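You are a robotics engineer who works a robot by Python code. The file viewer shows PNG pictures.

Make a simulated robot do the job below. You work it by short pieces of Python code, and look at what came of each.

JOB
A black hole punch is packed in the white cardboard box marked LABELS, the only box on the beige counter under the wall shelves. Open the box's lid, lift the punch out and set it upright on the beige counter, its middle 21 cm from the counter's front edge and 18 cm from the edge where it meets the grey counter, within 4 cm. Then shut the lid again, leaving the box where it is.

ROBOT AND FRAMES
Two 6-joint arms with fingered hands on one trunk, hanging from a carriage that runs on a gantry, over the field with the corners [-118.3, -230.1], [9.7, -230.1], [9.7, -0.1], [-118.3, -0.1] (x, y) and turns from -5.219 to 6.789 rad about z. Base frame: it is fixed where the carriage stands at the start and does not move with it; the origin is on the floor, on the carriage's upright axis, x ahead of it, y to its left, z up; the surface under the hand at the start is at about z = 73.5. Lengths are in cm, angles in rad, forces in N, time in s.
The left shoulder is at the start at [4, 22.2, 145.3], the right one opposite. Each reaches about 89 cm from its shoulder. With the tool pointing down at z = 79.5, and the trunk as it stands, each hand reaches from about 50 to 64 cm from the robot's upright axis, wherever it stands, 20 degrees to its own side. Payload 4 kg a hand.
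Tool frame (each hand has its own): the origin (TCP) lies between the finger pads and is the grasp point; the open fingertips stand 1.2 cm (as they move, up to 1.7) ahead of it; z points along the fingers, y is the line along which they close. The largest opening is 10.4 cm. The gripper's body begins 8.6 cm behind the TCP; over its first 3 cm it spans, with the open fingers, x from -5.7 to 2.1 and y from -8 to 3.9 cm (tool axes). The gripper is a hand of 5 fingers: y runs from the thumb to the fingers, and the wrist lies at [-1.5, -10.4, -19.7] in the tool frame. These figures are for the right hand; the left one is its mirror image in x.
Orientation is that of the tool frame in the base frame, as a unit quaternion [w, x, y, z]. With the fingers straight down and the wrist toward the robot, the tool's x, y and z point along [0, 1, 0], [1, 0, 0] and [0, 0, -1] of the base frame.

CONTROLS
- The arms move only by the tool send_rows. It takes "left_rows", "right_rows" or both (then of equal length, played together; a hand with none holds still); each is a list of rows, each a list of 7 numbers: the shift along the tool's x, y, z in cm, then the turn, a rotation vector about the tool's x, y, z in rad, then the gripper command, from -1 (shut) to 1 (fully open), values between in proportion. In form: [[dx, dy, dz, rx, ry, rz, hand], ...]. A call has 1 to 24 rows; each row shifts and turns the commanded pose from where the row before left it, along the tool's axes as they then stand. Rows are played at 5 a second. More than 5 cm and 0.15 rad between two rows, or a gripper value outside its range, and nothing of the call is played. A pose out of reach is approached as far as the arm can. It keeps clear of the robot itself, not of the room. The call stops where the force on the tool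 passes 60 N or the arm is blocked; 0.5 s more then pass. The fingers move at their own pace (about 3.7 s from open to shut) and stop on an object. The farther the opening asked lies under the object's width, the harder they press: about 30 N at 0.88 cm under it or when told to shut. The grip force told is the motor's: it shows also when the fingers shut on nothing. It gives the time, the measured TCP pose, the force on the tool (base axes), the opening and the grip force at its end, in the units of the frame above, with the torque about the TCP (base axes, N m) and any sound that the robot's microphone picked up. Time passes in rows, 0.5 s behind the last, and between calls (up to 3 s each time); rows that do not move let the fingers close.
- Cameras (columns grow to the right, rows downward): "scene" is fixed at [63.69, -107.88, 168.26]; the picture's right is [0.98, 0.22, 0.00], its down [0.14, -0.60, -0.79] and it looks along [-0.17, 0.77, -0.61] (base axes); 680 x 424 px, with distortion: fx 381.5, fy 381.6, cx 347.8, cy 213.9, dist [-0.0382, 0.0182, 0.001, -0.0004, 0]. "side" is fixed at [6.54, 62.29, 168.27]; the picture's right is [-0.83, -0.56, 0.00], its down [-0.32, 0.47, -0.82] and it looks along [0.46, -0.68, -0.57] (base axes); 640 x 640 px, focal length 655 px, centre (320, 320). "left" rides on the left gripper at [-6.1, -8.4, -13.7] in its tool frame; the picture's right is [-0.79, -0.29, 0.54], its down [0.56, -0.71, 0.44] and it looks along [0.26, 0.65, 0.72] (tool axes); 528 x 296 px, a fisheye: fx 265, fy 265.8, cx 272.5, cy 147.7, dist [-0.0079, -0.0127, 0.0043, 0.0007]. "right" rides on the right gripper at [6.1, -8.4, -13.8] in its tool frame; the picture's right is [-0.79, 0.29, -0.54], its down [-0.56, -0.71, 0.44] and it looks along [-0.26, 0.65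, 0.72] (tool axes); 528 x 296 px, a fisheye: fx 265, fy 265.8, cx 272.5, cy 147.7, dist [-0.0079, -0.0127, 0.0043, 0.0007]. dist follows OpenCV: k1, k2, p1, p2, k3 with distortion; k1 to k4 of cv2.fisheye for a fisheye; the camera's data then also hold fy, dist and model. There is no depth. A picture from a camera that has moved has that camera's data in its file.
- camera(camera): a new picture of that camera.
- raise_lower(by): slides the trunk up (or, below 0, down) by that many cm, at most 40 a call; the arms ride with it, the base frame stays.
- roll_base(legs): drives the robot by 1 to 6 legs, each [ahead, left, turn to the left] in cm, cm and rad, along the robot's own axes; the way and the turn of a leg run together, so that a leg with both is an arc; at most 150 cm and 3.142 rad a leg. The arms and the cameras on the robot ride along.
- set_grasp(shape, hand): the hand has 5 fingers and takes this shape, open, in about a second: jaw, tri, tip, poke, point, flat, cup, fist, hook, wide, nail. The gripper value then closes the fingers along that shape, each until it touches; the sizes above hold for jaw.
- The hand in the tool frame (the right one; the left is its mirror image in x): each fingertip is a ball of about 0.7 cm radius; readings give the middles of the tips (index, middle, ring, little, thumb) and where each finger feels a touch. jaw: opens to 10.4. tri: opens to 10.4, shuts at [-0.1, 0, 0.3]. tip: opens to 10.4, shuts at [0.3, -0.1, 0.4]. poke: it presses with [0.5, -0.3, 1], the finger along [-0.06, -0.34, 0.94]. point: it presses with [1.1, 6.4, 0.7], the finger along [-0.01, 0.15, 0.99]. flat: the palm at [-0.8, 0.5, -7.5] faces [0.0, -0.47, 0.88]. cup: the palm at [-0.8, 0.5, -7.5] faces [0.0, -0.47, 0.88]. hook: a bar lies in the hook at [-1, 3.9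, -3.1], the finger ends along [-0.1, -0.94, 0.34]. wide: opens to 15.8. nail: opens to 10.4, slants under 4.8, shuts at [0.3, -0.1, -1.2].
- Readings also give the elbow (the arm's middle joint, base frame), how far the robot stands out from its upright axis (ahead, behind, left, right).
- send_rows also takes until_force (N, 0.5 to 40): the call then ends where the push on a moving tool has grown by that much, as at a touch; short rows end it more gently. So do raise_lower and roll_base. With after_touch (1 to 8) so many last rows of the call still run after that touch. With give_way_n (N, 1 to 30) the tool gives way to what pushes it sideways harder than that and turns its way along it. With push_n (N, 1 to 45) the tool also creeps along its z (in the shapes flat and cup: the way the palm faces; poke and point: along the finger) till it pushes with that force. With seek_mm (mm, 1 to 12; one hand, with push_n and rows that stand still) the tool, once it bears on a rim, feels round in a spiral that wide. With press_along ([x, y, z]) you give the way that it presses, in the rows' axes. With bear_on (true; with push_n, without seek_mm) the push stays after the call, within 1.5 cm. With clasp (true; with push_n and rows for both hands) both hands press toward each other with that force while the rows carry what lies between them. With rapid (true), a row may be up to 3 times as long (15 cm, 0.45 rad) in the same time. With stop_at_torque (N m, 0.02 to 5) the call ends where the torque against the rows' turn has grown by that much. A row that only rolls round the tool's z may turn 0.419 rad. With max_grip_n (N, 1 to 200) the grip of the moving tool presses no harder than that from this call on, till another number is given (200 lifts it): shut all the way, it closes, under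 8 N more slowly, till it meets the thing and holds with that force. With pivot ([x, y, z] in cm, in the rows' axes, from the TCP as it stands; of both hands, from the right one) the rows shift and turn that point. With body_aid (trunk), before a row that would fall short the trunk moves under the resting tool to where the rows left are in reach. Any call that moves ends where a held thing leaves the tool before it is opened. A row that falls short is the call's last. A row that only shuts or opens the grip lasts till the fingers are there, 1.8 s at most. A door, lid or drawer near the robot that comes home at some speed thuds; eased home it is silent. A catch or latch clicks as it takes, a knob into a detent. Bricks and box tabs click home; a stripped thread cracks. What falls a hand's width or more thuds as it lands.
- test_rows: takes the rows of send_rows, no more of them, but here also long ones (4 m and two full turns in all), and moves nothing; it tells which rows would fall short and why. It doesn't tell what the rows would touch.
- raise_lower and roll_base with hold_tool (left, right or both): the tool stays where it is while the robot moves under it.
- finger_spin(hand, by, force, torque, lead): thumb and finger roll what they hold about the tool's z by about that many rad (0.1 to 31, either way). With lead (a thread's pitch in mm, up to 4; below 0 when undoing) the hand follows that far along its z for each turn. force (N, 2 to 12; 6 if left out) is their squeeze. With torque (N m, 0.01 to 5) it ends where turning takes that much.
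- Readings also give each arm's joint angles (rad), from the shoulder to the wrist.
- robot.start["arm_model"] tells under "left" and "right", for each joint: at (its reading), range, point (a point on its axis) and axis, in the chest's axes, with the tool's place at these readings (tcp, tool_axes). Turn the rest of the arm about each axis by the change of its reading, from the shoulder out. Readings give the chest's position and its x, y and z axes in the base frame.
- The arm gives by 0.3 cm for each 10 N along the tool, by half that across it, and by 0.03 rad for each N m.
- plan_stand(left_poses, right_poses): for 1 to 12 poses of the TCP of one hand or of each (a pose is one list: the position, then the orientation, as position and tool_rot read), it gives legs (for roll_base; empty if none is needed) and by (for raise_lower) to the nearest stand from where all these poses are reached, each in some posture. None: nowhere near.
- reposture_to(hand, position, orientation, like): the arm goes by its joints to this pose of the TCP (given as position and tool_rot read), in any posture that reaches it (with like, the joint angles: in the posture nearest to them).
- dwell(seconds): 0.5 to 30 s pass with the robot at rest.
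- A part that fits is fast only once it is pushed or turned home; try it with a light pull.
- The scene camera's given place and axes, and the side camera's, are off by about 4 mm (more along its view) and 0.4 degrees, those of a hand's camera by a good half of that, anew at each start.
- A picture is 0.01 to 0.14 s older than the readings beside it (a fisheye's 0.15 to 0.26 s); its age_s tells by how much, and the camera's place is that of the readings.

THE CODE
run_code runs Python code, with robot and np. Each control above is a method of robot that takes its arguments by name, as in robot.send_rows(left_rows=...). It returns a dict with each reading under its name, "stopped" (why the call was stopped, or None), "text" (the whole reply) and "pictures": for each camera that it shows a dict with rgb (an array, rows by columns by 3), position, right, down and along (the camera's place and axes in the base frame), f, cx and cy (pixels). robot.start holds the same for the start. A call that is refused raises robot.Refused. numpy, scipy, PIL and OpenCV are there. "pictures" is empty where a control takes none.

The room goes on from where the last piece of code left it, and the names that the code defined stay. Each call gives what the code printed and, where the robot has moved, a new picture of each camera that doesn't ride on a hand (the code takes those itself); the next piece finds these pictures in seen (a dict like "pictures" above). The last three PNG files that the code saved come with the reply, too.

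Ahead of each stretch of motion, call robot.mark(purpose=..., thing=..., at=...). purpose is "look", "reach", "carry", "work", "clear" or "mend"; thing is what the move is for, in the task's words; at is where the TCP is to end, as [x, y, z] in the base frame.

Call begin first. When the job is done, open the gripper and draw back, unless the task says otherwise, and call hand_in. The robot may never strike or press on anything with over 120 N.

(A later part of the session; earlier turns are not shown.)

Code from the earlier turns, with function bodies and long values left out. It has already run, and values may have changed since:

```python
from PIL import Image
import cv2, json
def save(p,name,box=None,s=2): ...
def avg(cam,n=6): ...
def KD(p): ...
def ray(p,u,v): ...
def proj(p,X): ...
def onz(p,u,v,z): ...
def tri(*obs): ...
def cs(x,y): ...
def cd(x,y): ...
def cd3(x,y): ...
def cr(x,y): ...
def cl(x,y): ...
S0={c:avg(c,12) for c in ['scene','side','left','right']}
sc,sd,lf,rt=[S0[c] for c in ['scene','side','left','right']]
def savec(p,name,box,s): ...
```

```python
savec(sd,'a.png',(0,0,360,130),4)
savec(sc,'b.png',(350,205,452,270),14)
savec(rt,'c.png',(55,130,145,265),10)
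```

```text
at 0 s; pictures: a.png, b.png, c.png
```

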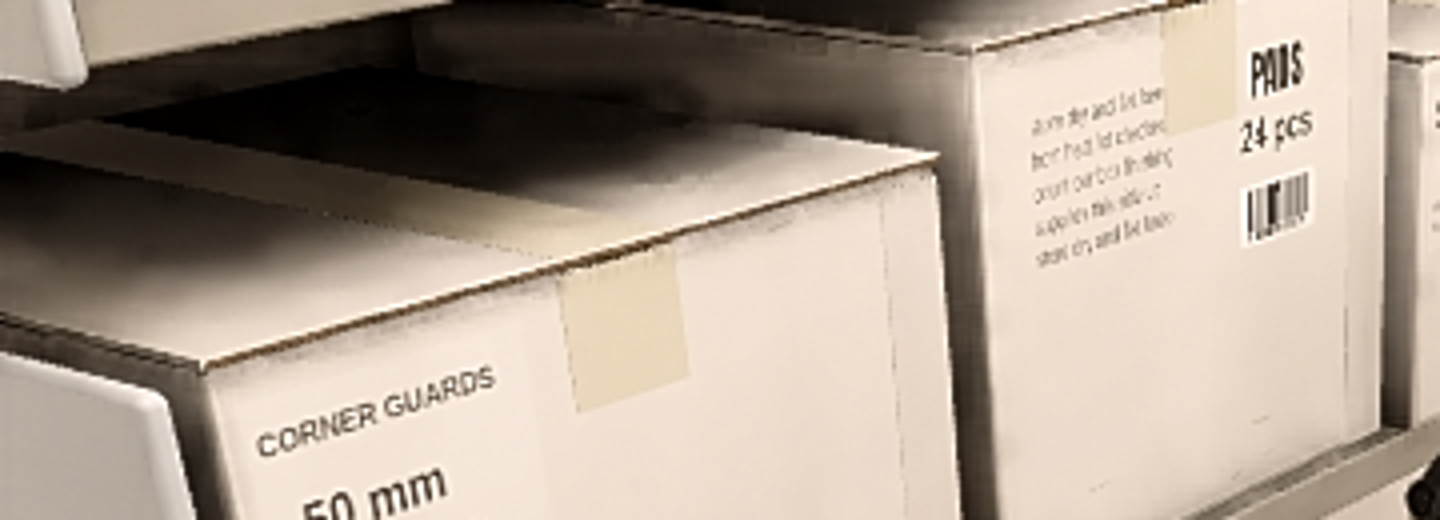

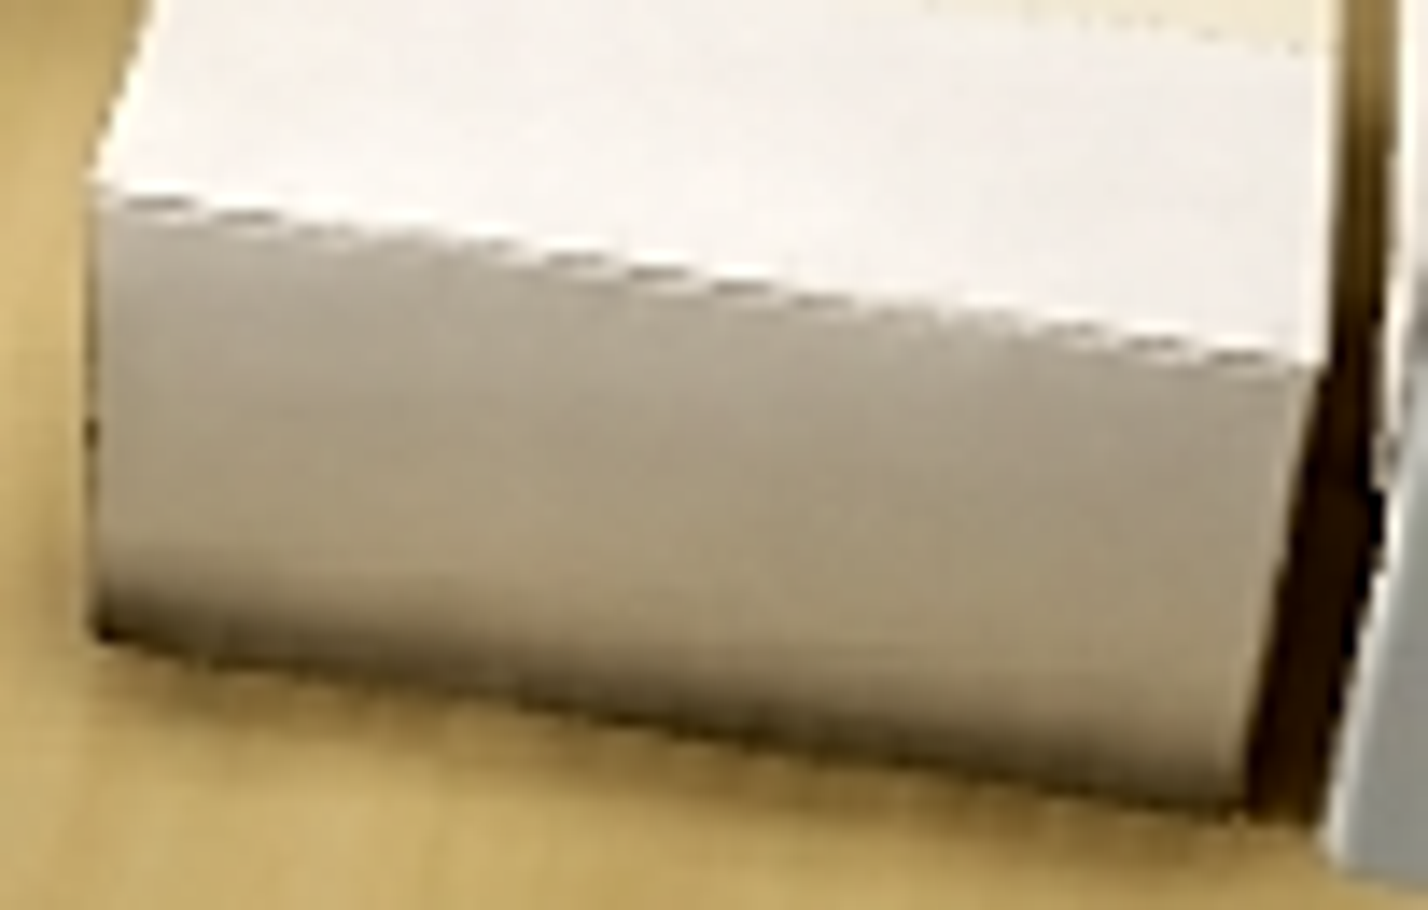

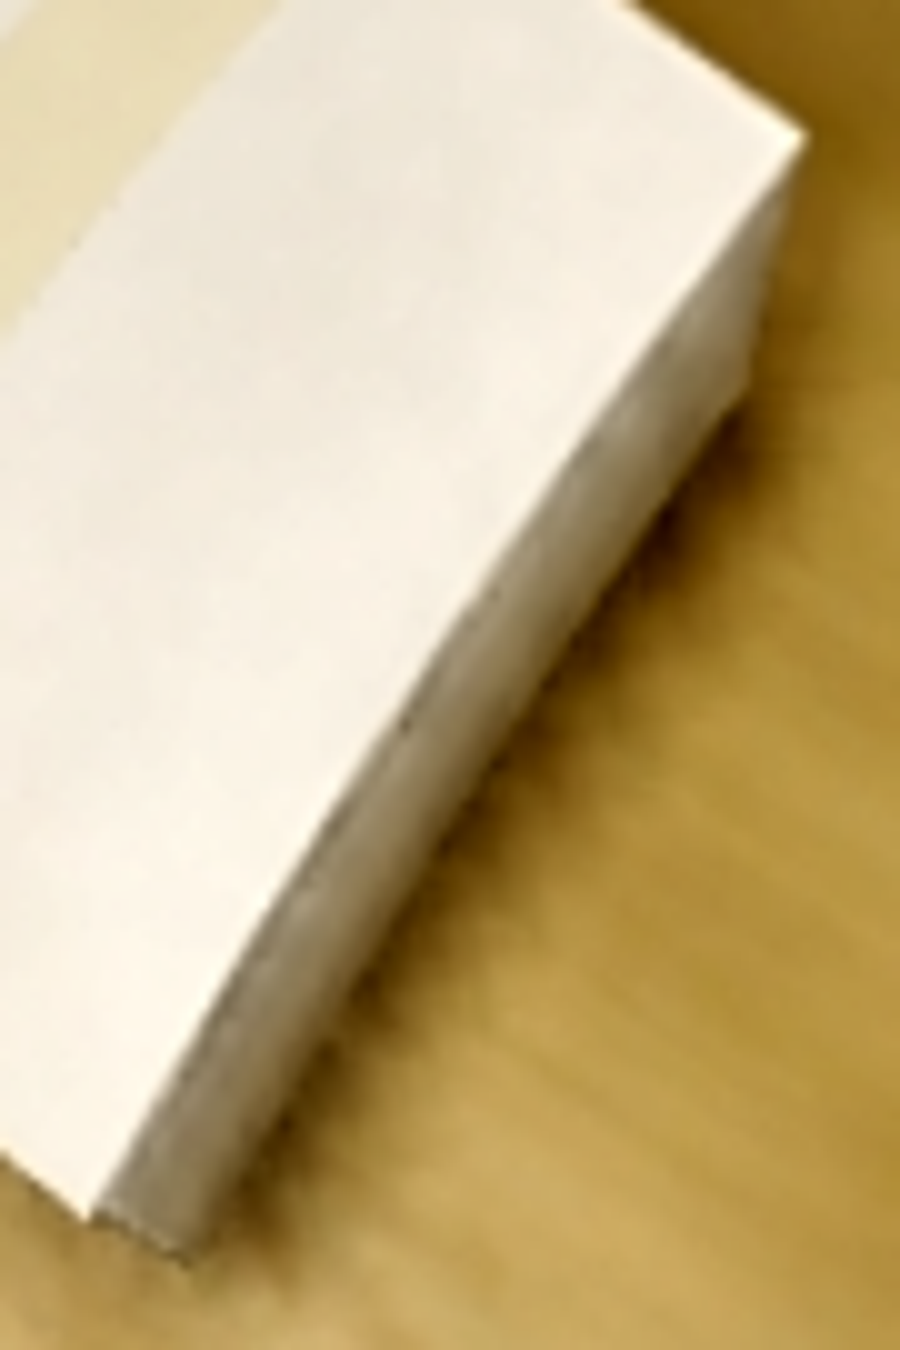

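```python
from scipy.spatial.transform import Rotation as Rot, Slerp
from scipy.optimize import least_squares
AM=robot.start['arm_model']
def q2R(q): return Rot.from_quat([q[1],q[2],q[3],q[0]]).as_matrix()
def R2q(R):
    x,y,z,w=Rot.from_matrix(R).as_quat(); return [float(w),float(x),float(y),float(z)]
def Rz(a): return Rot.from_rotvec([0,0,a]).as_matrix()
def Ry(a): return Rot.from_rotvec([0,a,0]).as_matrix()
def Rx(a): return Rot.from_rotvec([a,0,0]).as_matrix()
def fk(h,q,chest=(0,0,145.3),yaw=0):
    m=AM[h];R=np.eye(3);t=np.zeros(3);pts=[]
    for i in range(7):
        p=np.array(m['point'][i]);a=np.array(m['axis'][i]);pts.append(R@p+t)
        if np.linalg.norm(a)>0:
            Ri=Rot.from_rotvec(a/np.linalg.norm(a)*(q[i]-m['at'][i])).as_matrix()
            t=t+R@(p-Ri@p);R=R@Ri
    C=Rz(yaw);c=np.array(chest,float)
    return C@(R@m['tcp']+t)+c, C@R@np.array(m['tool_axes']).T,[C@p+c for p in pts]
IDX=[0,1,3,4,5,6]
def ik(h,p,R,q0,chest=(0,0,145.3),yaw=0):
    rg=np.array(AM[h]['range'])[IDX]
    def full(x):
        q=np.zeros(7);q[IDX]=x;return q
    def f(x):
        pp,RR,_=fk(h,full(x),chest,yaw)
        return np.r_[pp-p,20*Rot.from_matrix(RR@R.T).as_rotvec()]
    s=least_squares(f,np.clip(np.array(q0)[IDX],rg[:,0]+1e-3,rg[:,1]-1e-3),bounds=(rg[:,0],rg[:,1]))
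    return full(s.x),np.linalg.norm(s.fun)
RD=np.array([[0,1,0],[1,0,0],[0,0,-1.]]).T
qL=robot.start['left_joint angles'];qR=robot.start['right_joint angles']
# left: flat hand
tipL=np.array([1,10.6,-2.])
for cz in (145.3,135,128):
  print('chest',cz)
  q=qL
  for tip,pitch in [((42,13,86),33),((47,13,92),33),((54,13,107),33),((68,13,114),33),((77,13,114),33)]:
    R=Ry(-np.radians(pitch))@RD;p=np.array(tip)-R@tipL
    q,e=ik('left',p,R,q,(0,0,cz));pts=fk('left',q,(0,0,cz))[2];print(' L',tip,q,round(e,2),pts[3],pts[5])
  for q0 in (qR,[0.34,-0.1,0,1.44,0.1,-1.14,0]):
   q=q0
   for p in [(54,-10,110),(58,5,100),(58,5,78),(48.4,-46,78)]:
    q,e=ik('right',np.array(p),RD,q,(0,0,cz));pts=fk('right',q,(0,0,cz))[2];print(' R',p,q,round(e,2),pts[3],pts[5])
```

```text
chest 145.3
 L (42, 13, 86) [-0.383 -0.311  0.     1.2   -0.026  0.403 -0.287] 0.0 [ -5.419  11.778 113.775] [14.692 13.503 89.409]
 L (47, 13, 92) [-0.387 -0.367  0.     1.445 -0.084  0.162 -0.283] 0.0 [ -5.313   9.956 114.411] [19.692 13.503 95.409]
 L (54, 13, 107) [-0.365 -0.337  0.     1.663 -1.6    0.006  1.265] 1.66 [ -4.752  10.938 113.874] [ 25.764  12.763 108.422]
 L (68, 13, 114) [ 0.108 -0.401  0.     1.686 -0.252 -0.566 -0.14 ] 1.28 [ 10.431   8.856 114.137] [ 41.147  15.251 117.017]
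 L (77, 13, 114) [ 0.365 -0.332  0.     1.292 -0.504 -0.458  0.205] 0.0 [ 18.451  11.092 115.995] [ 49.692  13.5   117.409]
 R (54, -10, 110) [ 0.305  0.079  0.     1.865 -2.862  1.522 -3.002] 5.25 [ 17.173 -25.024 113.484] [ 43.576 -18.41  129.332]
 R (58, 5, 100) [ 0.413 -0.166  0.     1.241 -2.862  1.095 -3.002] 10.77 [ 20.38  -16.633 115.421] [ 50.809  -8.839 117.729]
 R (58, 5, 78) [ 0.681 -0.192  0.     0.035 -2.862  0.058 -3.002] 9.68 [ 27.618 -15.739 120.962] [45.822 -3.927 98.136]
 R (48.4, -46, 78) [ 0.072  0.469  0.     1.004 -2.862  0.422 -3.002] 6.61 [  9.218 -37.87  114.91 ] [ 35.828 -40.5    98.267]
 R (54, -10, 110) [ 0.359 -0.401  0.     1.775 -0.272 -1.527 -0.07 ] 3.57 [ 17.949  -8.863 116.699] [ 45.751 -16.345 129.471]
 R (58, 5, 100) [ 0.55  -0.401  0.     1.055 -0.113 -1.099  0.088] 9.17 [ 23.141  -8.863 119.879] [ 54.644  -7.852 117.738]
 R (58, 5, 78) [ 0.609 -0.356  0.     0.035 -1.702 -0.311  1.693] 3.63 [ 24.943 -10.306 120.587] [44.768  1.198 99.625]
 R (48.4, -46, 78) [ 0.272  0.445  0.     0.474 -1.715  0.417  1.901] 0.0 [ 15.258 -37.117 116.199] [ 37.97  -47.503  97.726]
chest 135
 L (42, 13, 86) [-0.609 -0.394  0.     1.89   0.903 -0.126 -1.281] 0.0 [-11.688   9.101 107.199] [14.69  13.506 89.405]
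 L (47, 13, 92) [-0.526 -0.401  0.     1.978  0.607 -0.268 -0.973] 2.07 [ -9.291   8.856 106.088] [19.33  15.999 93.695]
 L (54, 13, 107) [-0.264 -0.401  0.     2.249  0.211 -0.809 -0.519] 5.05 [ -1.352   8.856 103.633] [ 27.711  20.743 108.544]
 L (68, 13, 114) [ 0.231 -0.401  0.     1.92  -0.142 -0.938 -0.232] 3.11 [ 14.198   8.856 104.858] [ 41.909  17.906 116.979]
 L (77, 13, 114) [ 0.439 -0.401  0.     1.536 -0.415 -0.757  0.019] 0.01 [ 20.214   8.856 107.621] [ 49.698  13.517 117.408]
 R (54, -10, 110) [ 0.502  0.071  0.     1.965 -2.862  1.811 -3.002] 4.63 [ 23.16  -24.734 106.362] [ 43.689 -17.972 129.272]
 R (58, 5, 100) [ 0.487 -0.172  0.     1.47  -2.862  1.39  -3.002] 10.58 [ 22.529 -16.413 106.448] [ 51.124  -9.722 117.83 ]
 R (58, 5, 78) [ 0.838 -0.2    0.     0.035 -2.862  0.327 -3.002] 9.93 [ 31.09  -15.462 114.689] [52.566 -3.409 95.055]
 R (48.4, -46, 78) [-0.037  0.651  0.     1.37  -2.658  0.679 -3.002] 4.76 [  6.015 -43.15  107.534] [ 35.927 -42.542  98.059]
 R (54, -10, 110) [ 0.565 -0.401  0.     1.861 -0.269 -1.834 -0.062] 4.34 [ 23.518  -8.863 109.867] [ 46.38  -17.363 129.8  ]
 R (58, 5, 100) [ 0.648 -0.401  0.     1.268 -0.039 -1.445  0.091] 10.89 [ 25.541  -8.863 111.578] [ 56.449  -9.983 118.226]
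 R (58, 5, 78) [ 0.716 -0.401  0.     0.035 -1.416 -0.372  1.421] 3.99 [ 27.084  -8.863 113.097] [49.117  2.277 94.246]
 R (48.4, -46, 78) [ 0.855  0.483  0.     0.035  1.098 -0.785 -1.109] 7.53 [ 28.979 -38.289 117.292] [ 43.878 -55.297  94.384]
chest 128
 L (42, 13, 86) [-0.693 -0.401  0.     2.103  0.929 -0.269 -1.272] 2.24 [-13.916   8.856 101.703] [13.888 15.721 87.133]
 L (47, 13, 92) [-0.552 -0.401  0.     2.194  0.533 -0.483 -0.85 ] 4.03 [-10.022   8.856  99.436] [19.579 18.895 92.774]
 L (54, 13, 107) [-0.143 -0.401  0.     2.404  0.156 -1.096 -0.431] 6.15 [ 2.497  8.856 96.215] [ 28.288  22.425 108.815]
 L (68, 13, 114) [ 0.368 -0.401  0.     2.009 -0.147 -1.175 -0.22 ] 3.82 [18.222  8.856 99.535] [ 42.317  18.929 117.27 ]
 L (77, 13, 114) [ 0.547 -0.401  0.     1.633 -0.35  -0.96  -0.044] 0.86 [ 23.054   8.856 102.515] [ 50.129  14.676 117.42 ]
 R (54, -10, 110) [ 0.671  0.058  0.     1.976 -2.862  1.989 -3.002] 4.36 [ 27.735 -24.308 102.984] [ 43.766 -17.654 129.266]
 R (58, 5, 100) [ 0.585 -0.18   0.     1.556 -2.862  1.565 -3.002] 10.39 [ 25.219 -16.15  101.446] [ 51.313  -9.908 117.943]
 R (58, 5, 78) [ 0.415 -0.165  0.     1.081 -2.862  0.938 -3.002] 10.77 [ 20.464 -16.643  98.166] [50.683 -8.121 95.677]
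 R (48.4, -46, 78) [-0.061  0.803  0.     1.517 -2.477  0.791 -3.002] 3.3 [  5.577 -47.066 103.972] [ 36.156 -44.243  97.972]
 R (54, -10, 110) [ 0.733 -0.401  0.     1.864 -0.282 -2.007 -0.044] 4.41 [ 27.448  -8.863 106.487] [ 46.509 -17.408 130.054]
 R (58, 5, 100) [ 0.76  -0.401  0.     1.336 -0.012 -1.639  0.131] 11.56 [ 28.007  -8.863 107.112] [ 57.351 -10.692 118.832]
 R (58, 5, 78) [ 0.544 -0.401  0.     0.888 -0.182 -0.909  0.14 ] 8.05 [ 22.975  -8.863 102.455] [53.684 -6.341 95.671]
 R (48.4, -46, 78) [-0.009  0.561  0.     1.63   0.539 -0.967  0.039] 0.0 [  6.769 -40.628  98.852] [ 37.963 -47.513  97.721]
at 0 s; pictures: none, as the robot has not moved
```

```python
robot.mark(purpose='reach',thing="box's lid",at=[35,15,83])
r=robot.set_grasp(shape='flat',hand='left');print(r['text'])
save(robot.camera(camera='left')['pictures']['left'],'l.png',s=2)
```

```text
time: 0.9
left_position: [59.72, 22.94, 98.12]
left_tool_rot: [0.0, 0.707, 0.707, 0.0]
left_force: [0.0, -0.5, -0.5]
left_torque: [-0.03, -0.02, -0.01]
left_finger_gap: 0.01
left_grip_force: 0.1
left_shape: flat
left_fingertips: [[-1.59, 9.26, -2.0], [1.02, 10.47, -1.82], [3.54, 9.47, -2.03], [5.84, 7.29, -3.29], [-4.83, 5.22, -4.52]]
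left_joint angles: [0.342, -0.099, 0.0, 1.445, -0.105, -1.141, 0.014]
left_elbow: [18.24, 18.85, 114.28]
right_position: [53.93, -26.6, 130.16]
right_tool_rot: [0.0, 0.707, 0.707, 0.0]
right_force: [0.1, -0.3, 0.1]
right_torque: [-0.02, -0.06, -0.03]
right_finger_gap: 10.35
right_grip_force: 0.0
right_shape: jaw
right_fingertips: [[1.09, 5.75, 0.4], [-1.0, 5.91, 0.44], [-3.12, 5.83, 0.0], [-5.49, 5.53, -1.85], [-0.04, -5.87, 0.21]]
right_joint angles: [0.75, 0.469, 0.0, 1.927, -2.627, 1.99, -2.969]
right_elbow: [27.21, -37.91, 124.96]
trunk travel left (down, up): [-62.6, 17.4]
robot x, y, heading: [-0.23, -0.04, 0.004]
stands out: [71.1, 9.4, 29.6, 44.7]
chest position: [-0.06, -0.11, 145.33]
chest axes: [[1.0, 0.0, 0.0], [0.0, 1.0, 0.0], [0.0, 0.0, 1.0]]
at 1 s; pictures: scene, side, l.png
```

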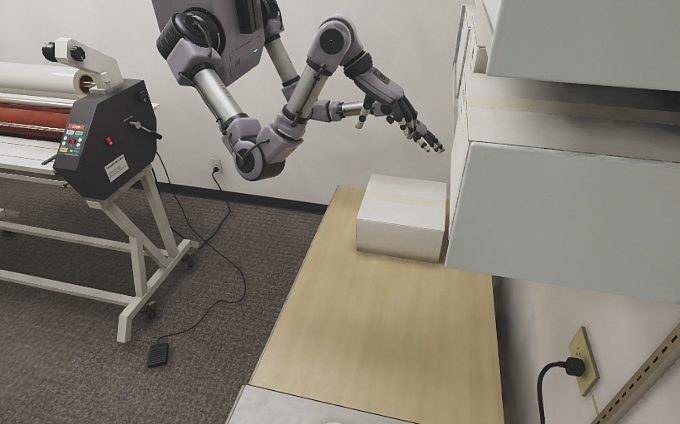

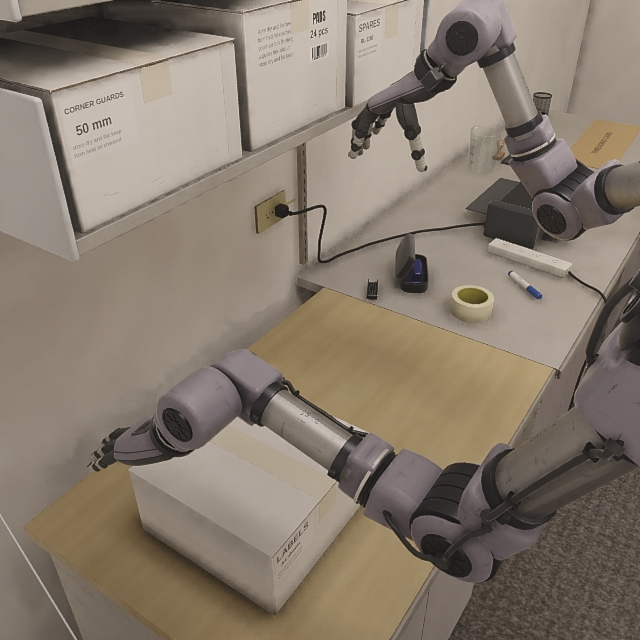

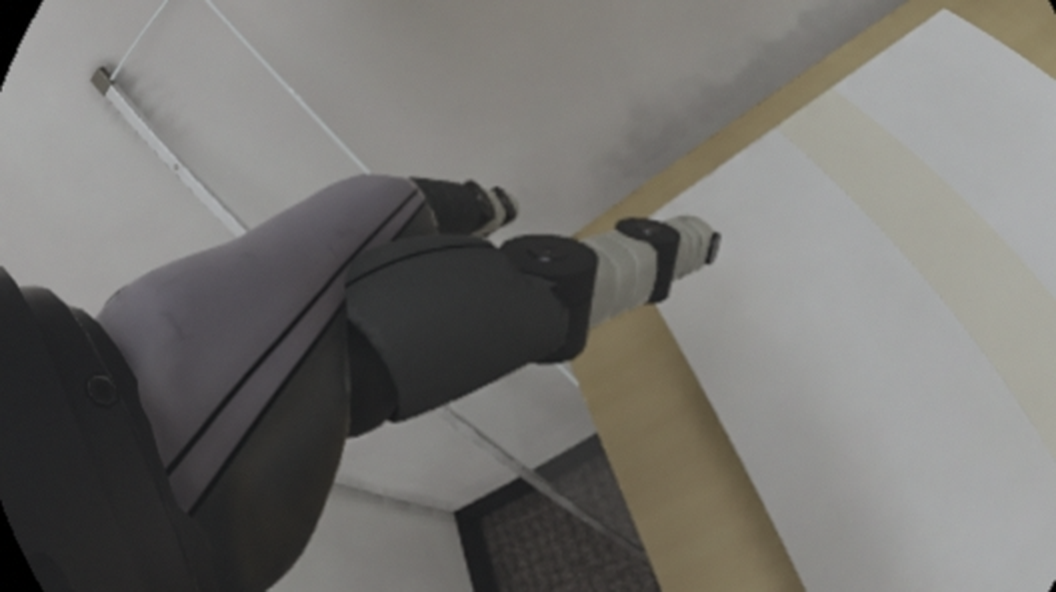

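```python
cur=r
tipL=np.array([1.02,10.47,-1.82]);TIPS=np.array(r['left_fingertips'])
def pose(h,r=None):
    r=r or cur
    return np.array(r[h+'_position'],float),q2R(r[h+'_tool_rot'])
def LR(pitch,yaw): return Rz(np.radians(yaw))@Ry(-np.radians(pitch))@RD
def Lp(tip,pitch,yaw):
    R=LR(pitch,yaw);return np.array(tip,float)-R@tipL,R
def torows(start,poses,g):
    p,R=start;rows=[]
    for i,(pp,RR) in enumerate(poses):
        gi=g[i] if hasattr(g,'__len__') else g
        rows.append([float(x) for x in np.r_[R.T@(pp-p),Rot.from_matrix(R.T@RR).as_rotvec(),gi]]);p,R=pp,RR
    return rows
def bez(P,t):
    P=[np.array(p,float) for p in P]
    while len(P)>1: P=[a*(1-t)+b*t for a,b in zip(P,P[1:])]
    return P[0]
def ease(n): 
    t=np.arange(1,n+1)/n; return 0.35*t+0.65*(t*t*(3-2*t))
def chk(h,poses,q,chest=None,yaw=None,every=1):
    chest=cur['chest position'] if chest is None else chest
    yaw=np.arctan2(cur['chest axes'][0][1],cur['chest axes'][0][0]) if yaw is None else yaw
    for i,(p,R) in enumerate(poses):
        q,e=ik(h,p,R,q,chest,yaw);pts=fk(h,q,chest,yaw)[2]
        if i%every==0 or i==len(poses)-1: print(i,p.round(1),q.round(2),round(e,2),'el',pts[3].round(0),'wr',pts[5].round(0))
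    return q
p0,R0=pose('left');t0=p0+R0@tipL
for pit,yw in ((22,-18),(12,-18)):
    print(pit,yw)
    path=[Lp(bez([t0,(52,20,99),(38,13,99),(40.5,13,86.3)],t),pit*t,yw*t) for t in ease(14)]
    q=chk('left',path,cur['left_joint angles'])
    arc=[Lp((73-26.5*np.cos(a),13,88+26.5*np.sin(a)),pit,yw) for a in np.radians(np.arange(10,101,10))]
    q=chk('left',arc,q)
    print((TIPS-tipL)@LR(pit,yw).T)
```

```text
22 -18
0 [57.9 22.6 97.9] [ 0.28 -0.11  0.    1.52 -0.1  -1.14 -0.01] 0.0 el [ 16.  18. 113.] wr [ 47.  24. 117.]
1 [55.2 22.1 97.5] [ 0.19 -0.13  0.    1.63 -0.1  -1.14 -0.04] 0.0 el [ 13.  18. 112.] wr [ 44.  24. 117.]
2 [51.9 21.5 97.1] [ 0.08 -0.15  0.    1.74 -0.1  -1.12 -0.08] 0.0 el [ 10.  17. 112.] wr [ 40.  24. 116.]
3 [48.2 20.6 96.5] [-0.04 -0.19  0.    1.85 -0.1  -1.08 -0.14] 0.0 el [  6.  16. 111.] wr [ 36.  23. 115.]
4 [44.4 19.6 95.8] [-0.16 -0.23  0.    1.95 -0.08 -1.02 -0.21] 0.0 el [  1.  14. 112.] wr [ 32.  22. 114.]
5 [40.8 18.6 94.9] [-0.29 -0.28  0.    2.02 -0.05 -0.94 -0.3 ] 0.0 el [ -3.  13. 113.] wr [ 28.  22. 113.]
6 [37.6 17.5 93.7] [-0.4  -0.31  0.    2.05  0.01 -0.84 -0.41] 0.0 el [ -6.  12. 114.] wr [ 24.  21. 111.]
7 [35.  16.6 92.3] [-0.49 -0.32  0.    2.06  0.1  -0.74 -0.51] 0.0 el [ -9.  11. 115.] wr [ 21.  21. 109.]
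8 [33.  15.8 90.5] [-0.55 -0.31  0.    2.03  0.21 -0.64 -0.61] 0.0 el [-11.  12. 116.] wr [ 18.  21. 107.]
9 [31.8 15.3 88.4] [-0.58 -0.28  0.    1.98  0.33 -0.55 -0.71] 0.0 el [-12.  13. 116.] wr [ 17.  21. 104.]
10 [31.2 14.9 86.2] [-0.58 -0.24  0.    1.91  0.46 -0.47 -0.82] 0.0 el [-12.  14. 116.] wr [ 16.  21. 102.]
11 [31.1 14.8 84. ] [-0.56 -0.19  0.    1.84  0.61 -0.41 -0.93] 0.0 el [-11.  16. 115.] wr [16. 21. 99.]
12 [31.3 14.8 82.1] [-0.53 -0.15  0.    1.76  0.75 -0.37 -1.04] 0.0 el [-11.  17. 114.] wr [16. 21. 97.]
13 [31.6 14.8 80.7] [-0.5  -0.12  0.    1.7   0.87 -0.34 -1.13] 0.0 el [-10.  18. 114.] wr [16. 22. 95.]
0 [38.  14.8 87. ] [-0.41 -0.19  0.    1.83  0.5  -0.51 -0.8 ] 0.0 el [ -7.  16. 113.] wr [ 22.  22. 101.]
1 [39.2 14.8 91.5] [-0.41 -0.23  0.    1.96  0.39 -0.63 -0.72] 0.0 el [ -7.  14. 113.] wr [ 23.  22. 106.]
2 [41.2 14.8 95.6] [-0.37 -0.27  0.    2.05  0.3  -0.76 -0.66] 0.0 el [ -5.  13. 113.] wr [ 25.  22. 110.]
3 [43.8 14.8 99.4] [-0.28 -0.29  0.    2.1   0.23 -0.88 -0.6 ] 0.0 el [ -2.  12. 113.] wr [ 28.  22. 114.]
4 [ 47.1  14.8 102.7] [-0.17 -0.3   0.    2.1   0.17 -0.99 -0.54] 0.0 el [  1.  12. 112.] wr [ 31.  22. 117.]
5 [ 50.9  14.8 105.3] [-0.04 -0.29  0.    2.05  0.14 -1.06 -0.48] 0.0 el [  6.  12. 112.] wr [ 35.  22. 120.]
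6 [ 55.   14.8 107.3] [ 0.09 -0.26  0.    1.96  0.12 -1.09 -0.43] 0.0 el [ 10.  13. 112.] wr [ 39.  22. 122.]
7 [ 59.5  14.8 108.5] [ 0.22 -0.23  0.    1.83  0.12 -1.08 -0.38] 0.0 el [ 14.  14. 113.] wr [ 44.  22. 123.]
8 [ 64.1  14.8 108.9] [ 0.35 -0.19  0.    1.66  0.13 -1.03 -0.35] 0.0 el [ 18.  16. 115.] wr [ 48.  22. 123.]
9 [ 68.7  14.8 108.5] [ 0.48 -0.16  0.    1.45  0.16 -0.95 -0.34] 0.0 el [ 22.  17. 117.] wr [ 53.  22. 123.]
[[-1.938 -2.115 -0.286]
 [ 0.     0.     0.   ]
 [-0.178  2.707 -0.18 ]
 [-1.838  5.665  0.172]
 [-7.399 -3.747  0.537]]
12 -18
0 [57.9 22.6 98. ] [ 0.29 -0.11  0.    1.52 -0.1  -1.15 -0.01] 0.0 el [ 17.  18. 113.] wr [ 47.  24. 118.]
1 [55.1 22.1 97.7] [ 0.2  -0.13  0.    1.62 -0.11 -1.16 -0.04] 0.0 el [ 14.  18. 112.] wr [ 44.  24. 117.]
2 [51.8 21.5 97.4] [ 0.1  -0.15  0.    1.74 -0.11 -1.16 -0.08] 0.0 el [ 10.  17. 112.] wr [ 41.  23. 117.]
3 [48.1 20.6 97. ] [-0.01 -0.19  0.    1.85 -0.11 -1.15 -0.14] 0.0 el [  6.  16. 112.] wr [ 37.  23. 116.]
4 [44.3 19.6 96.4] [-0.13 -0.24  0.    1.95 -0.11 -1.11 -0.21] 0.0 el [  2.  14. 112.] wr [ 33.  22. 115.]
5 [40.6 18.6 95.6] [-0.25 -0.29  0.    2.03 -0.09 -1.05 -0.29] 0.0 el [ -1.  12. 113.] wr [ 29.  22. 114.]
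6 [37.3 17.6 94.6] [-0.36 -0.33  0.    2.08 -0.05 -0.98 -0.38] 0.0 el [ -5.  11. 114.] wr [ 25.  21. 113.]
7 [34.6 16.7 93.3] [-0.45 -0.36  0.    2.1  -0.   -0.91 -0.47] 0.0 el [ -7.  10. 115.] wr [ 22.  21. 112.]
8 [32.6 15.9 91.6] [-0.52 -0.36  0.    2.08  0.06 -0.82 -0.54] 0.0 el [ -9.  10. 116.] wr [ 20.  20. 110.]
9 [31.2 15.4 89.7] [-0.55 -0.34  0.    2.04  0.13 -0.75 -0.6 ] 0.0 el [-11.  11. 116.] wr [ 19.  20. 108.]
10 [30.6 15.1 87.6] [-0.56 -0.31  0.    1.98  0.2  -0.67 -0.65] 0.0 el [-11.  12. 116.] wr [ 18.  20. 105.]
11 [30.4 15.  85.5] [-0.55 -0.27  0.    1.91  0.27 -0.61 -0.68] 0.0 el [-11.  13. 116.] wr [ 17.  20. 103.]
12 [30.6 15.  83.7] [-0.53 -0.24  0.    1.84  0.32 -0.56 -0.72] 0.0 el [-10.  14. 115.] wr [ 17.  21. 101.]
13 [30.8 15.1 82.3] [-0.51 -0.21  0.    1.79  0.37 -0.52 -0.75] 0.0 el [-10.  15. 114.] wr [18. 21. 99.]
0 [37.2 15.1 88.6] [-0.39 -0.26  0.    1.91  0.21 -0.74 -0.61] 0.0 el [ -6.  13. 113.] wr [ 24.  21. 106.]
1 [38.4 15.1 93.1] [-0.37 -0.3   0.    2.03  0.15 -0.89 -0.59] 0.0 el [ -5.  12. 114.] wr [ 25.  21. 110.]
2 [40.4 15.1 97.3] [-0.3  -0.34  0.    2.11  0.1  -1.03 -0.57] 0.0 el [ -3.  11. 113.] wr [ 27.  21. 114.]
3 [ 43.   15.1 101.1] [-0.2  -0.35  0.    2.14  0.05 -1.15 -0.53] 0.0 el [  0.  10. 113.] wr [ 30.  21. 118.]
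4 [ 46.3  15.1 104.3] [-0.08 -0.35  0.    2.13  0.01 -1.26 -0.49] 0.0 el [  5.  10. 113.] wr [ 33.  21. 121.]
5 [ 50.1  15.1 107. ] [ 0.06 -0.33  0.    2.07 -0.   -1.32 -0.43] 0.0 el [  9.  11. 113.] wr [ 37.  21. 124.]
6 [ 54.2  15.1 108.9] [ 0.19 -0.29  0.    1.96 -0.   -1.35 -0.38] 0.0 el [ 13.  12. 114.] wr [ 41.  21. 126.]
7 [ 58.7  15.1 110.1] [ 0.32 -0.25  0.    1.82  0.02 -1.33 -0.33] 0.0 el [ 17.  14. 115.] wr [ 46.  21. 127.]
8 [ 63.3  15.1 110.5] [ 0.45 -0.21  0.    1.65  0.04 -1.27 -0.3 ] 0.0 el [ 21.  15. 116.] wr [ 50.  21. 128.]
9 [ 67.9  15.1 110.1] [ 0.57 -0.18  0.    1.43  0.07 -1.18 -0.28] 0.0 el [ 25.  16. 118.] wr [ 55.  21. 127.]
[[-1.968 -2.105 -0.076]
 [ 0.     0.     0.   ]
 [-0.193  2.712 -0.003]
 [-1.759  5.64   0.777]
 [-7.226 -3.803  1.549]]
at 1 s; pictures: none, as the robot has not moved
```

```python
def brief(r,h):
    print('t',r['time'],'stopped',r['stopped'])
    for k in r:
        if k.startswith(h+'_') or k not in robot.start and not k.startswith(('left_','right_')) or k in('chest position',): print(' ',k,r[k])
def go(h,poses,g,**kw):
    global cur
    rows=torows(pose(h),poses,g)
    cur=robot.send_rows(**{h+'_rows':rows},**kw);brief(cur,h);return cur
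def ltips():
    p,R=pose('left');return p+np.array(cur['left_fingertips'])@R.T
path=[Lp(bez([t0,(52,20,99),(38,13,99),(41.5,13,86.0)],t),22*t,-19*t) for t in ease(14)]
rows=torows(pose('left'),path,1)
t=robot.test_rows(left_rows=rows);print(t['text'])
robot.mark(purpose='reach',thing="box's lid",at=[float(x) for x in path[-1][0]])
go('left',path,1);print(ltips())
lf=avg('left',4);save(lf,'l.png',s=2.5)
```

```text
left hand would fall short: row 5, 6, 7, 8, 9, 10 (row 5: the arm would meet the robot's body; short by 3.0 cm and 0.035 rad; another posture of the arm reaches the last pose; with body_aid the robot looks for a place from which the rows are in reach)
left fingertips at the last pose, as now bent (base frame): [[39.4, 10.9, 85.7], [41.4, 12.9, 86.0], [41.3, 15.6, 85.9], [39.7, 18.6, 86.2], [34.0, 9.3, 86.5]]
t 2.4 stopped None
  left_position [47.22, 20.43, 96.3]
  left_tool_rot [0.036, 0.734, 0.677, 0.034]
  left_force [0.2, 0.3, -0.6]
  left_torque [-0.03, 0.01, -0.01]
  left_finger_gap 0.01
  left_grip_force 0.1
  left_shape flat
  left_fingertips [[-1.49, 9.32, -2.09], [1.04, 10.56, -2.03], [3.55, 9.75, -2.43], [5.86, 7.26, -3.17], [-4.13, 5.67, -4.71]]
  left_joint angles [-0.075, -0.202, 0.0, 1.883, -0.094, -1.065, -0.161]
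  left_elbow [4.51, 15.7, 111.33]
  left hand out of reach, approached as far as the arm can row 5 (row 5: the arm would meet the robot's body; short by 2.9 cm and 0.035 rad)
  left joints allow a turn about the tool's z of [1.92, 0.0]
  chest position [-0.05, -0.12, 145.33]
[[ 56.138  18.21   99.3  ]
 [ 57.577  20.632  99.366]
 [ 56.937  23.202  99.687]
 [ 54.58   25.709 100.18 ]
 [ 52.046  15.89  101.543]]
at 2 s; pictures: scene, side, l.png
```

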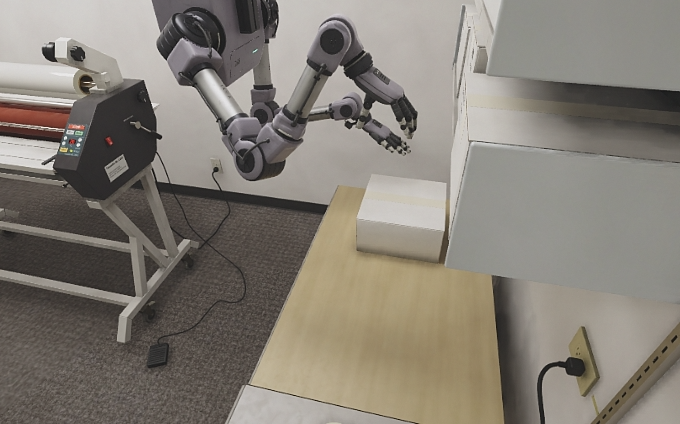

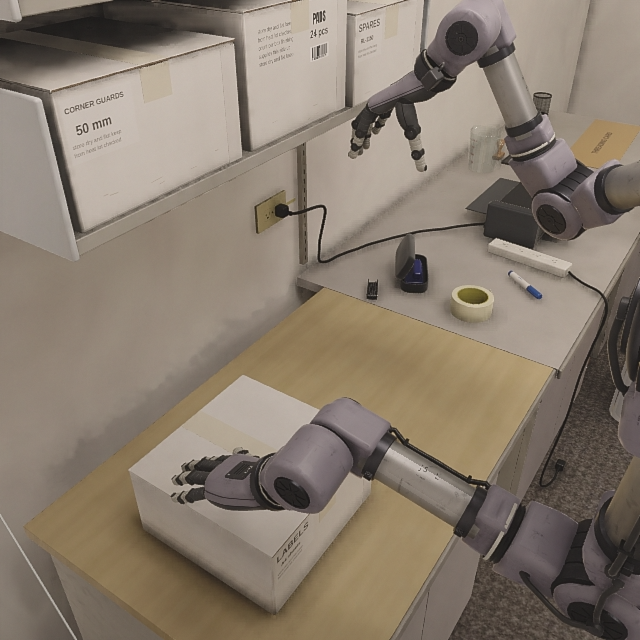

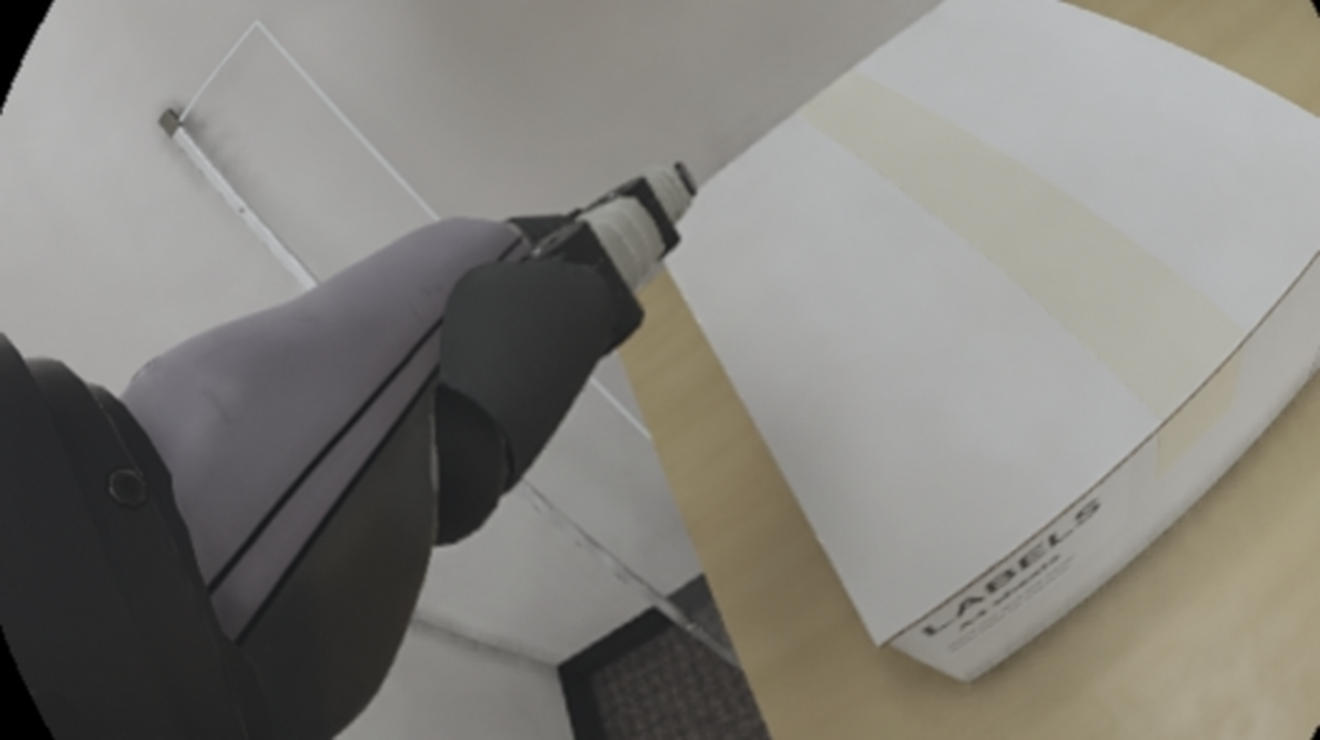

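```python
print('FL lid',tri(cs(414,193),cd(255,698),cl(880,645)), onz(*cl(880,645),88.1), onz(*cl(1319,251),88.0))
print('FL bot',onz(*cl(966,684),73.5),onz(*cl(1319,368),73.5))
tipL=np.array(cur['left_fingertips'][1]);TIPS=np.array(cur['left_fingertips'])
p0,R0=pose('left');t0=p0+R0@tipL
e=Rot.from_matrix(R0@RD.T).as_euler('ZYX',degrees=True);print(e)
def lerp(a,b,t): return a+(b-a)*t
path=[Lp(bez([t0,(47,19,98.5),(38.5,15,97),(41.5,13.5,86.0)],t),lerp(-e[1],22,t),float(bez([[e[0]],[-21],[-24],[-24]],t)[0])) for t in ease(11)]
q=chk('left',path,cur['left_joint angles'])
arc=[Lp((73-26.5*np.cos(a),14.5,88+26.5*np.sin(a)),22,-24) for a in np.radians(np.arange(10,101,10))]
q=chk('left',arc,q)
print((TIPS-tipL)@LR(22,-24).T)
print(robot.test_rows(left_rows=torows(pose('left'),path+arc,1))['text'])
for p,R in path: print((p+R@tipL).round(1))
print(np.abs(np.array(torows(pose('left'),path,1))).max(0))
```

```text
FL lid (array([44.16, 19.39, 88.23]), [0.19, 0.08, 0.11]) [44.077 19.408 88.1  ] [44.186 -2.711 88.   ]
FL bot [44.272 19.379 73.5  ] [44.25  -7.685 73.5  ]
[-4.63  -5.678  0.067]
0 [45.8 20.6 96. ] [-0.12 -0.18  0.    1.92 -0.04 -1.05 -0.21] 0.0 el [  3.  16. 111.] wr [ 33.  24. 114.]
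1 [43.6 20.7 95.6] [-0.19 -0.16  0.    1.98  0.04 -1.03 -0.27] 0.0 el [  0.  17. 111.] wr [ 31.  24. 114.]
2 [41.1 20.6 94.9] [-0.28 -0.13  0.    2.03  0.13 -0.98 -0.35] 0.0 el [ -2.  18. 112.] wr [ 28.  25. 113.]
3 [38.4 20.3 94. ] [-0.37 -0.11  0.    2.07  0.22 -0.92 -0.43] 0.0 el [ -5.  19. 112.] wr [ 25.  26. 111.]
4 [36.  19.8 92.8] [-0.45 -0.09  0.    2.08  0.31 -0.84 -0.52] 0.0 el [ -8.  19. 113.] wr [ 23.  26. 110.]
5 [34.  19.1 91.1] [-0.51 -0.08  0.    2.06  0.41 -0.75 -0.62] 0.0 el [-10.  20. 114.] wr [ 20.  26. 107.]
6 [32.7 18.3 89. ] [-0.54 -0.07  0.    2.01  0.51 -0.66 -0.74] 0.0 el [-11.  20. 114.] wr [ 19.  26. 105.]
7 [32.1 17.5 86.6] [-0.54 -0.06  0.    1.93  0.63 -0.58 -0.86] 0.0 el [-11.  20. 114.] wr [ 18.  25. 102.]
8 [32.  16.9 84. ] [-0.52 -0.05  0.    1.84  0.76 -0.51 -0.98] 0.0 el [-10.  20. 114.] wr [17. 25. 99.]
9 [32.4 16.5 81.8] [-0.48 -0.04  0.    1.74  0.89 -0.45 -1.11] 0.0 el [ -9.  21. 113.] wr [18. 25. 96.]
10 [32.8 16.2 80.2] [-0.45 -0.03  0.    1.67  1.   -0.42 -1.21] 0.0 el [ -8.  21. 113.] wr [18. 25. 95.]
0 [38.2 17.2 86.8] [-0.39 -0.05  0.    1.83  0.68 -0.57 -0.87] 0.0 el [ -6.  21. 112.] wr [ 23.  26. 101.]
1 [39.4 17.2 91.2] [-0.39 -0.07  0.    1.96  0.56 -0.68 -0.75] 0.0 el [ -6.  20. 112.] wr [ 24.  26. 106.]
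2 [41.4 17.2 95.4] [-0.35 -0.09  0.    2.05  0.47 -0.8  -0.66] 0.0 el [ -5.  19. 112.] wr [ 26.  26. 110.]
3 [44.  17.2 99.2] [-0.26 -0.1   0.    2.1   0.41 -0.92 -0.58] 0.0 el [ -2.  19. 111.] wr [ 29.  26. 114.]
4 [ 47.3  17.2 102.5] [-0.15 -0.11  0.    2.1   0.37 -1.02 -0.52] 0.0 el [  2.  19. 111.] wr [ 32.  26. 117.]
5 [ 51.1  17.2 105.1] [-0.02 -0.1   0.    2.05  0.34 -1.09 -0.48] 0.0 el [  6.  19. 111.] wr [ 36.  26. 119.]
6 [ 55.3  17.2 107.1] [ 0.11 -0.09  0.    1.96  0.33 -1.13 -0.45] 0.0 el [ 11.  19. 112.] wr [ 40.  26. 121.]
7 [ 59.7  17.2 108.3] [ 0.24 -0.08  0.    1.83  0.33 -1.12 -0.43] 0.0 el [ 15.  19. 113.] wr [ 45.  26. 123.]
8 [ 64.3  17.2 108.7] [ 0.37 -0.07  0.    1.66  0.34 -1.08 -0.43] 0.0 el [ 19.  20. 114.] wr [ 49.  26. 123.]
9 [ 68.9  17.2 108.3] [ 0.5  -0.06  0.    1.44  0.37 -0.99 -0.46] 0.0 el [ 23.  20. 117.] wr [ 54.  26. 123.]
[[-2.1   -1.834 -0.409]
 [ 0.     0.     0.   ]
 [ 0.198  2.659  0.067]
 [-1.225  5.821 -0.179]
 [-7.162 -2.471  0.653]]
every row is in reach
left fingertips at the last pose, as now bent (base frame): [[75.5, 12.6, 113.7], [77.6, 14.3, 114.1], [77.7, 17.0, 114.1], [76.3, 20.3, 113.9], [70.4, 12.0, 114.7]]
[56.1 20.4 99.2]
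[53.9 19.9 99. ]
[51.2 19.3 98.6]
[48.3 18.5 98. ]
[45.6 17.5 97.1]
[43.4 16.5 95.8]
[41.9 15.6 94. ]
[41.1 14.8 91.8]
[40.9 14.1 89.6]
[41.2 13.7 87.5]
[41.5 13.5 86. ]
[1.336 2.623 2.467 0.034 0.01  0.059 1.   ]
at 2 s; pictures: scene, side
```

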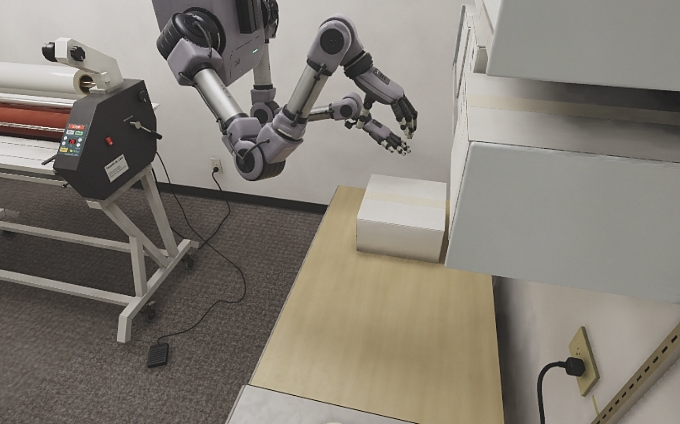

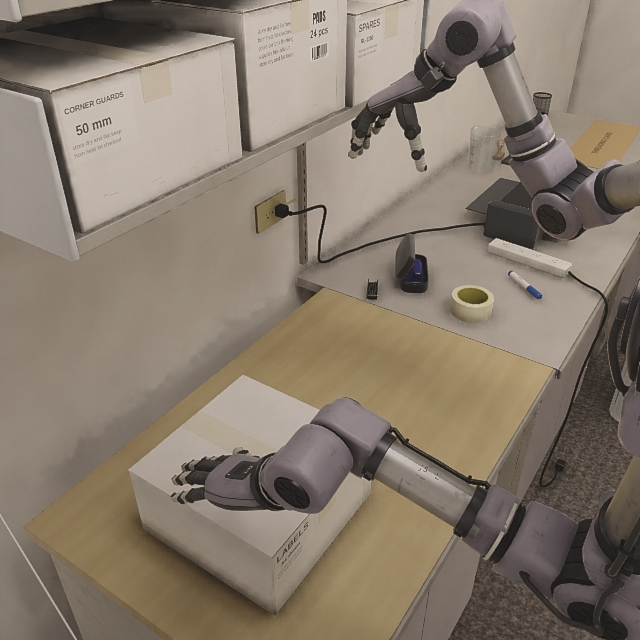

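```python
def tgo(h,poses,g,**kw):
    t=robot.test_rows(**{h+'_rows':torows(pose(h),poses,g)})
    if 'every row is in reach' not in t['text']:
        raise RuntimeError(t['text'])
    return go(h,poses,g,**kw)
def mark(purpose,thing,p): robot.mark(purpose=purpose,thing=thing,at=[round(float(x),1) for x in p])
path=[Lp(bez([t0,(47,19,98.5),(38.5,15,97),(42.3,13.5,86.0)],t),lerp(-e[1],22,t),float(bez([[e[0]],[-21],[-23],[-21]],t)[0])) for t in ease(10)]
mark('reach',"box's lid",path[-1][0])
tgo('left',path,1);print(ltips())
lf=avg('left',4);save(lf,'l.png',s=2.5)
rt=avg('right',4);save(rt,'r.png',(0,100,200,296),5)
sd=avg('side',4);save(sd,'s.png',(240,470,400,630),7)
```

```text
t 4.9 stopped None
  left_position [33.4, 15.71, 80.23]
  left_tool_rot [0.153, 0.809, 0.557, 0.106]
  left_force [-0.3, -0.2, -0.2]
  left_torque [0.0, -0.02, 0.0]
  left_finger_gap 0.01
  left_grip_force 0.1
  left_shape flat
  left_fingertips [[-1.49, 9.32, -2.09], [1.04, 10.56, -2.03], [3.55, 9.75, -2.43], [5.86, 7.26, -3.17], [-4.13, 5.67, -4.71]]
  left_joint angles [-0.443, -0.072, 0.0, 1.662, 0.895, -0.389, -1.127]
  left_elbow [-8.02, 19.85, 112.76]
  left joints allow a turn about the tool's z of [2.443, -0.175]
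  chest position [-0.06, -0.11, 145.33]
[[40.256 11.492 85.583]
 [42.256 13.436 85.984]
 [42.311 16.102 86.063]
 [40.717 19.183 85.843]
 [35.245 10.578 86.683]]
at 5 s; pictures: scene, side, l.png, r.png, s.png
```

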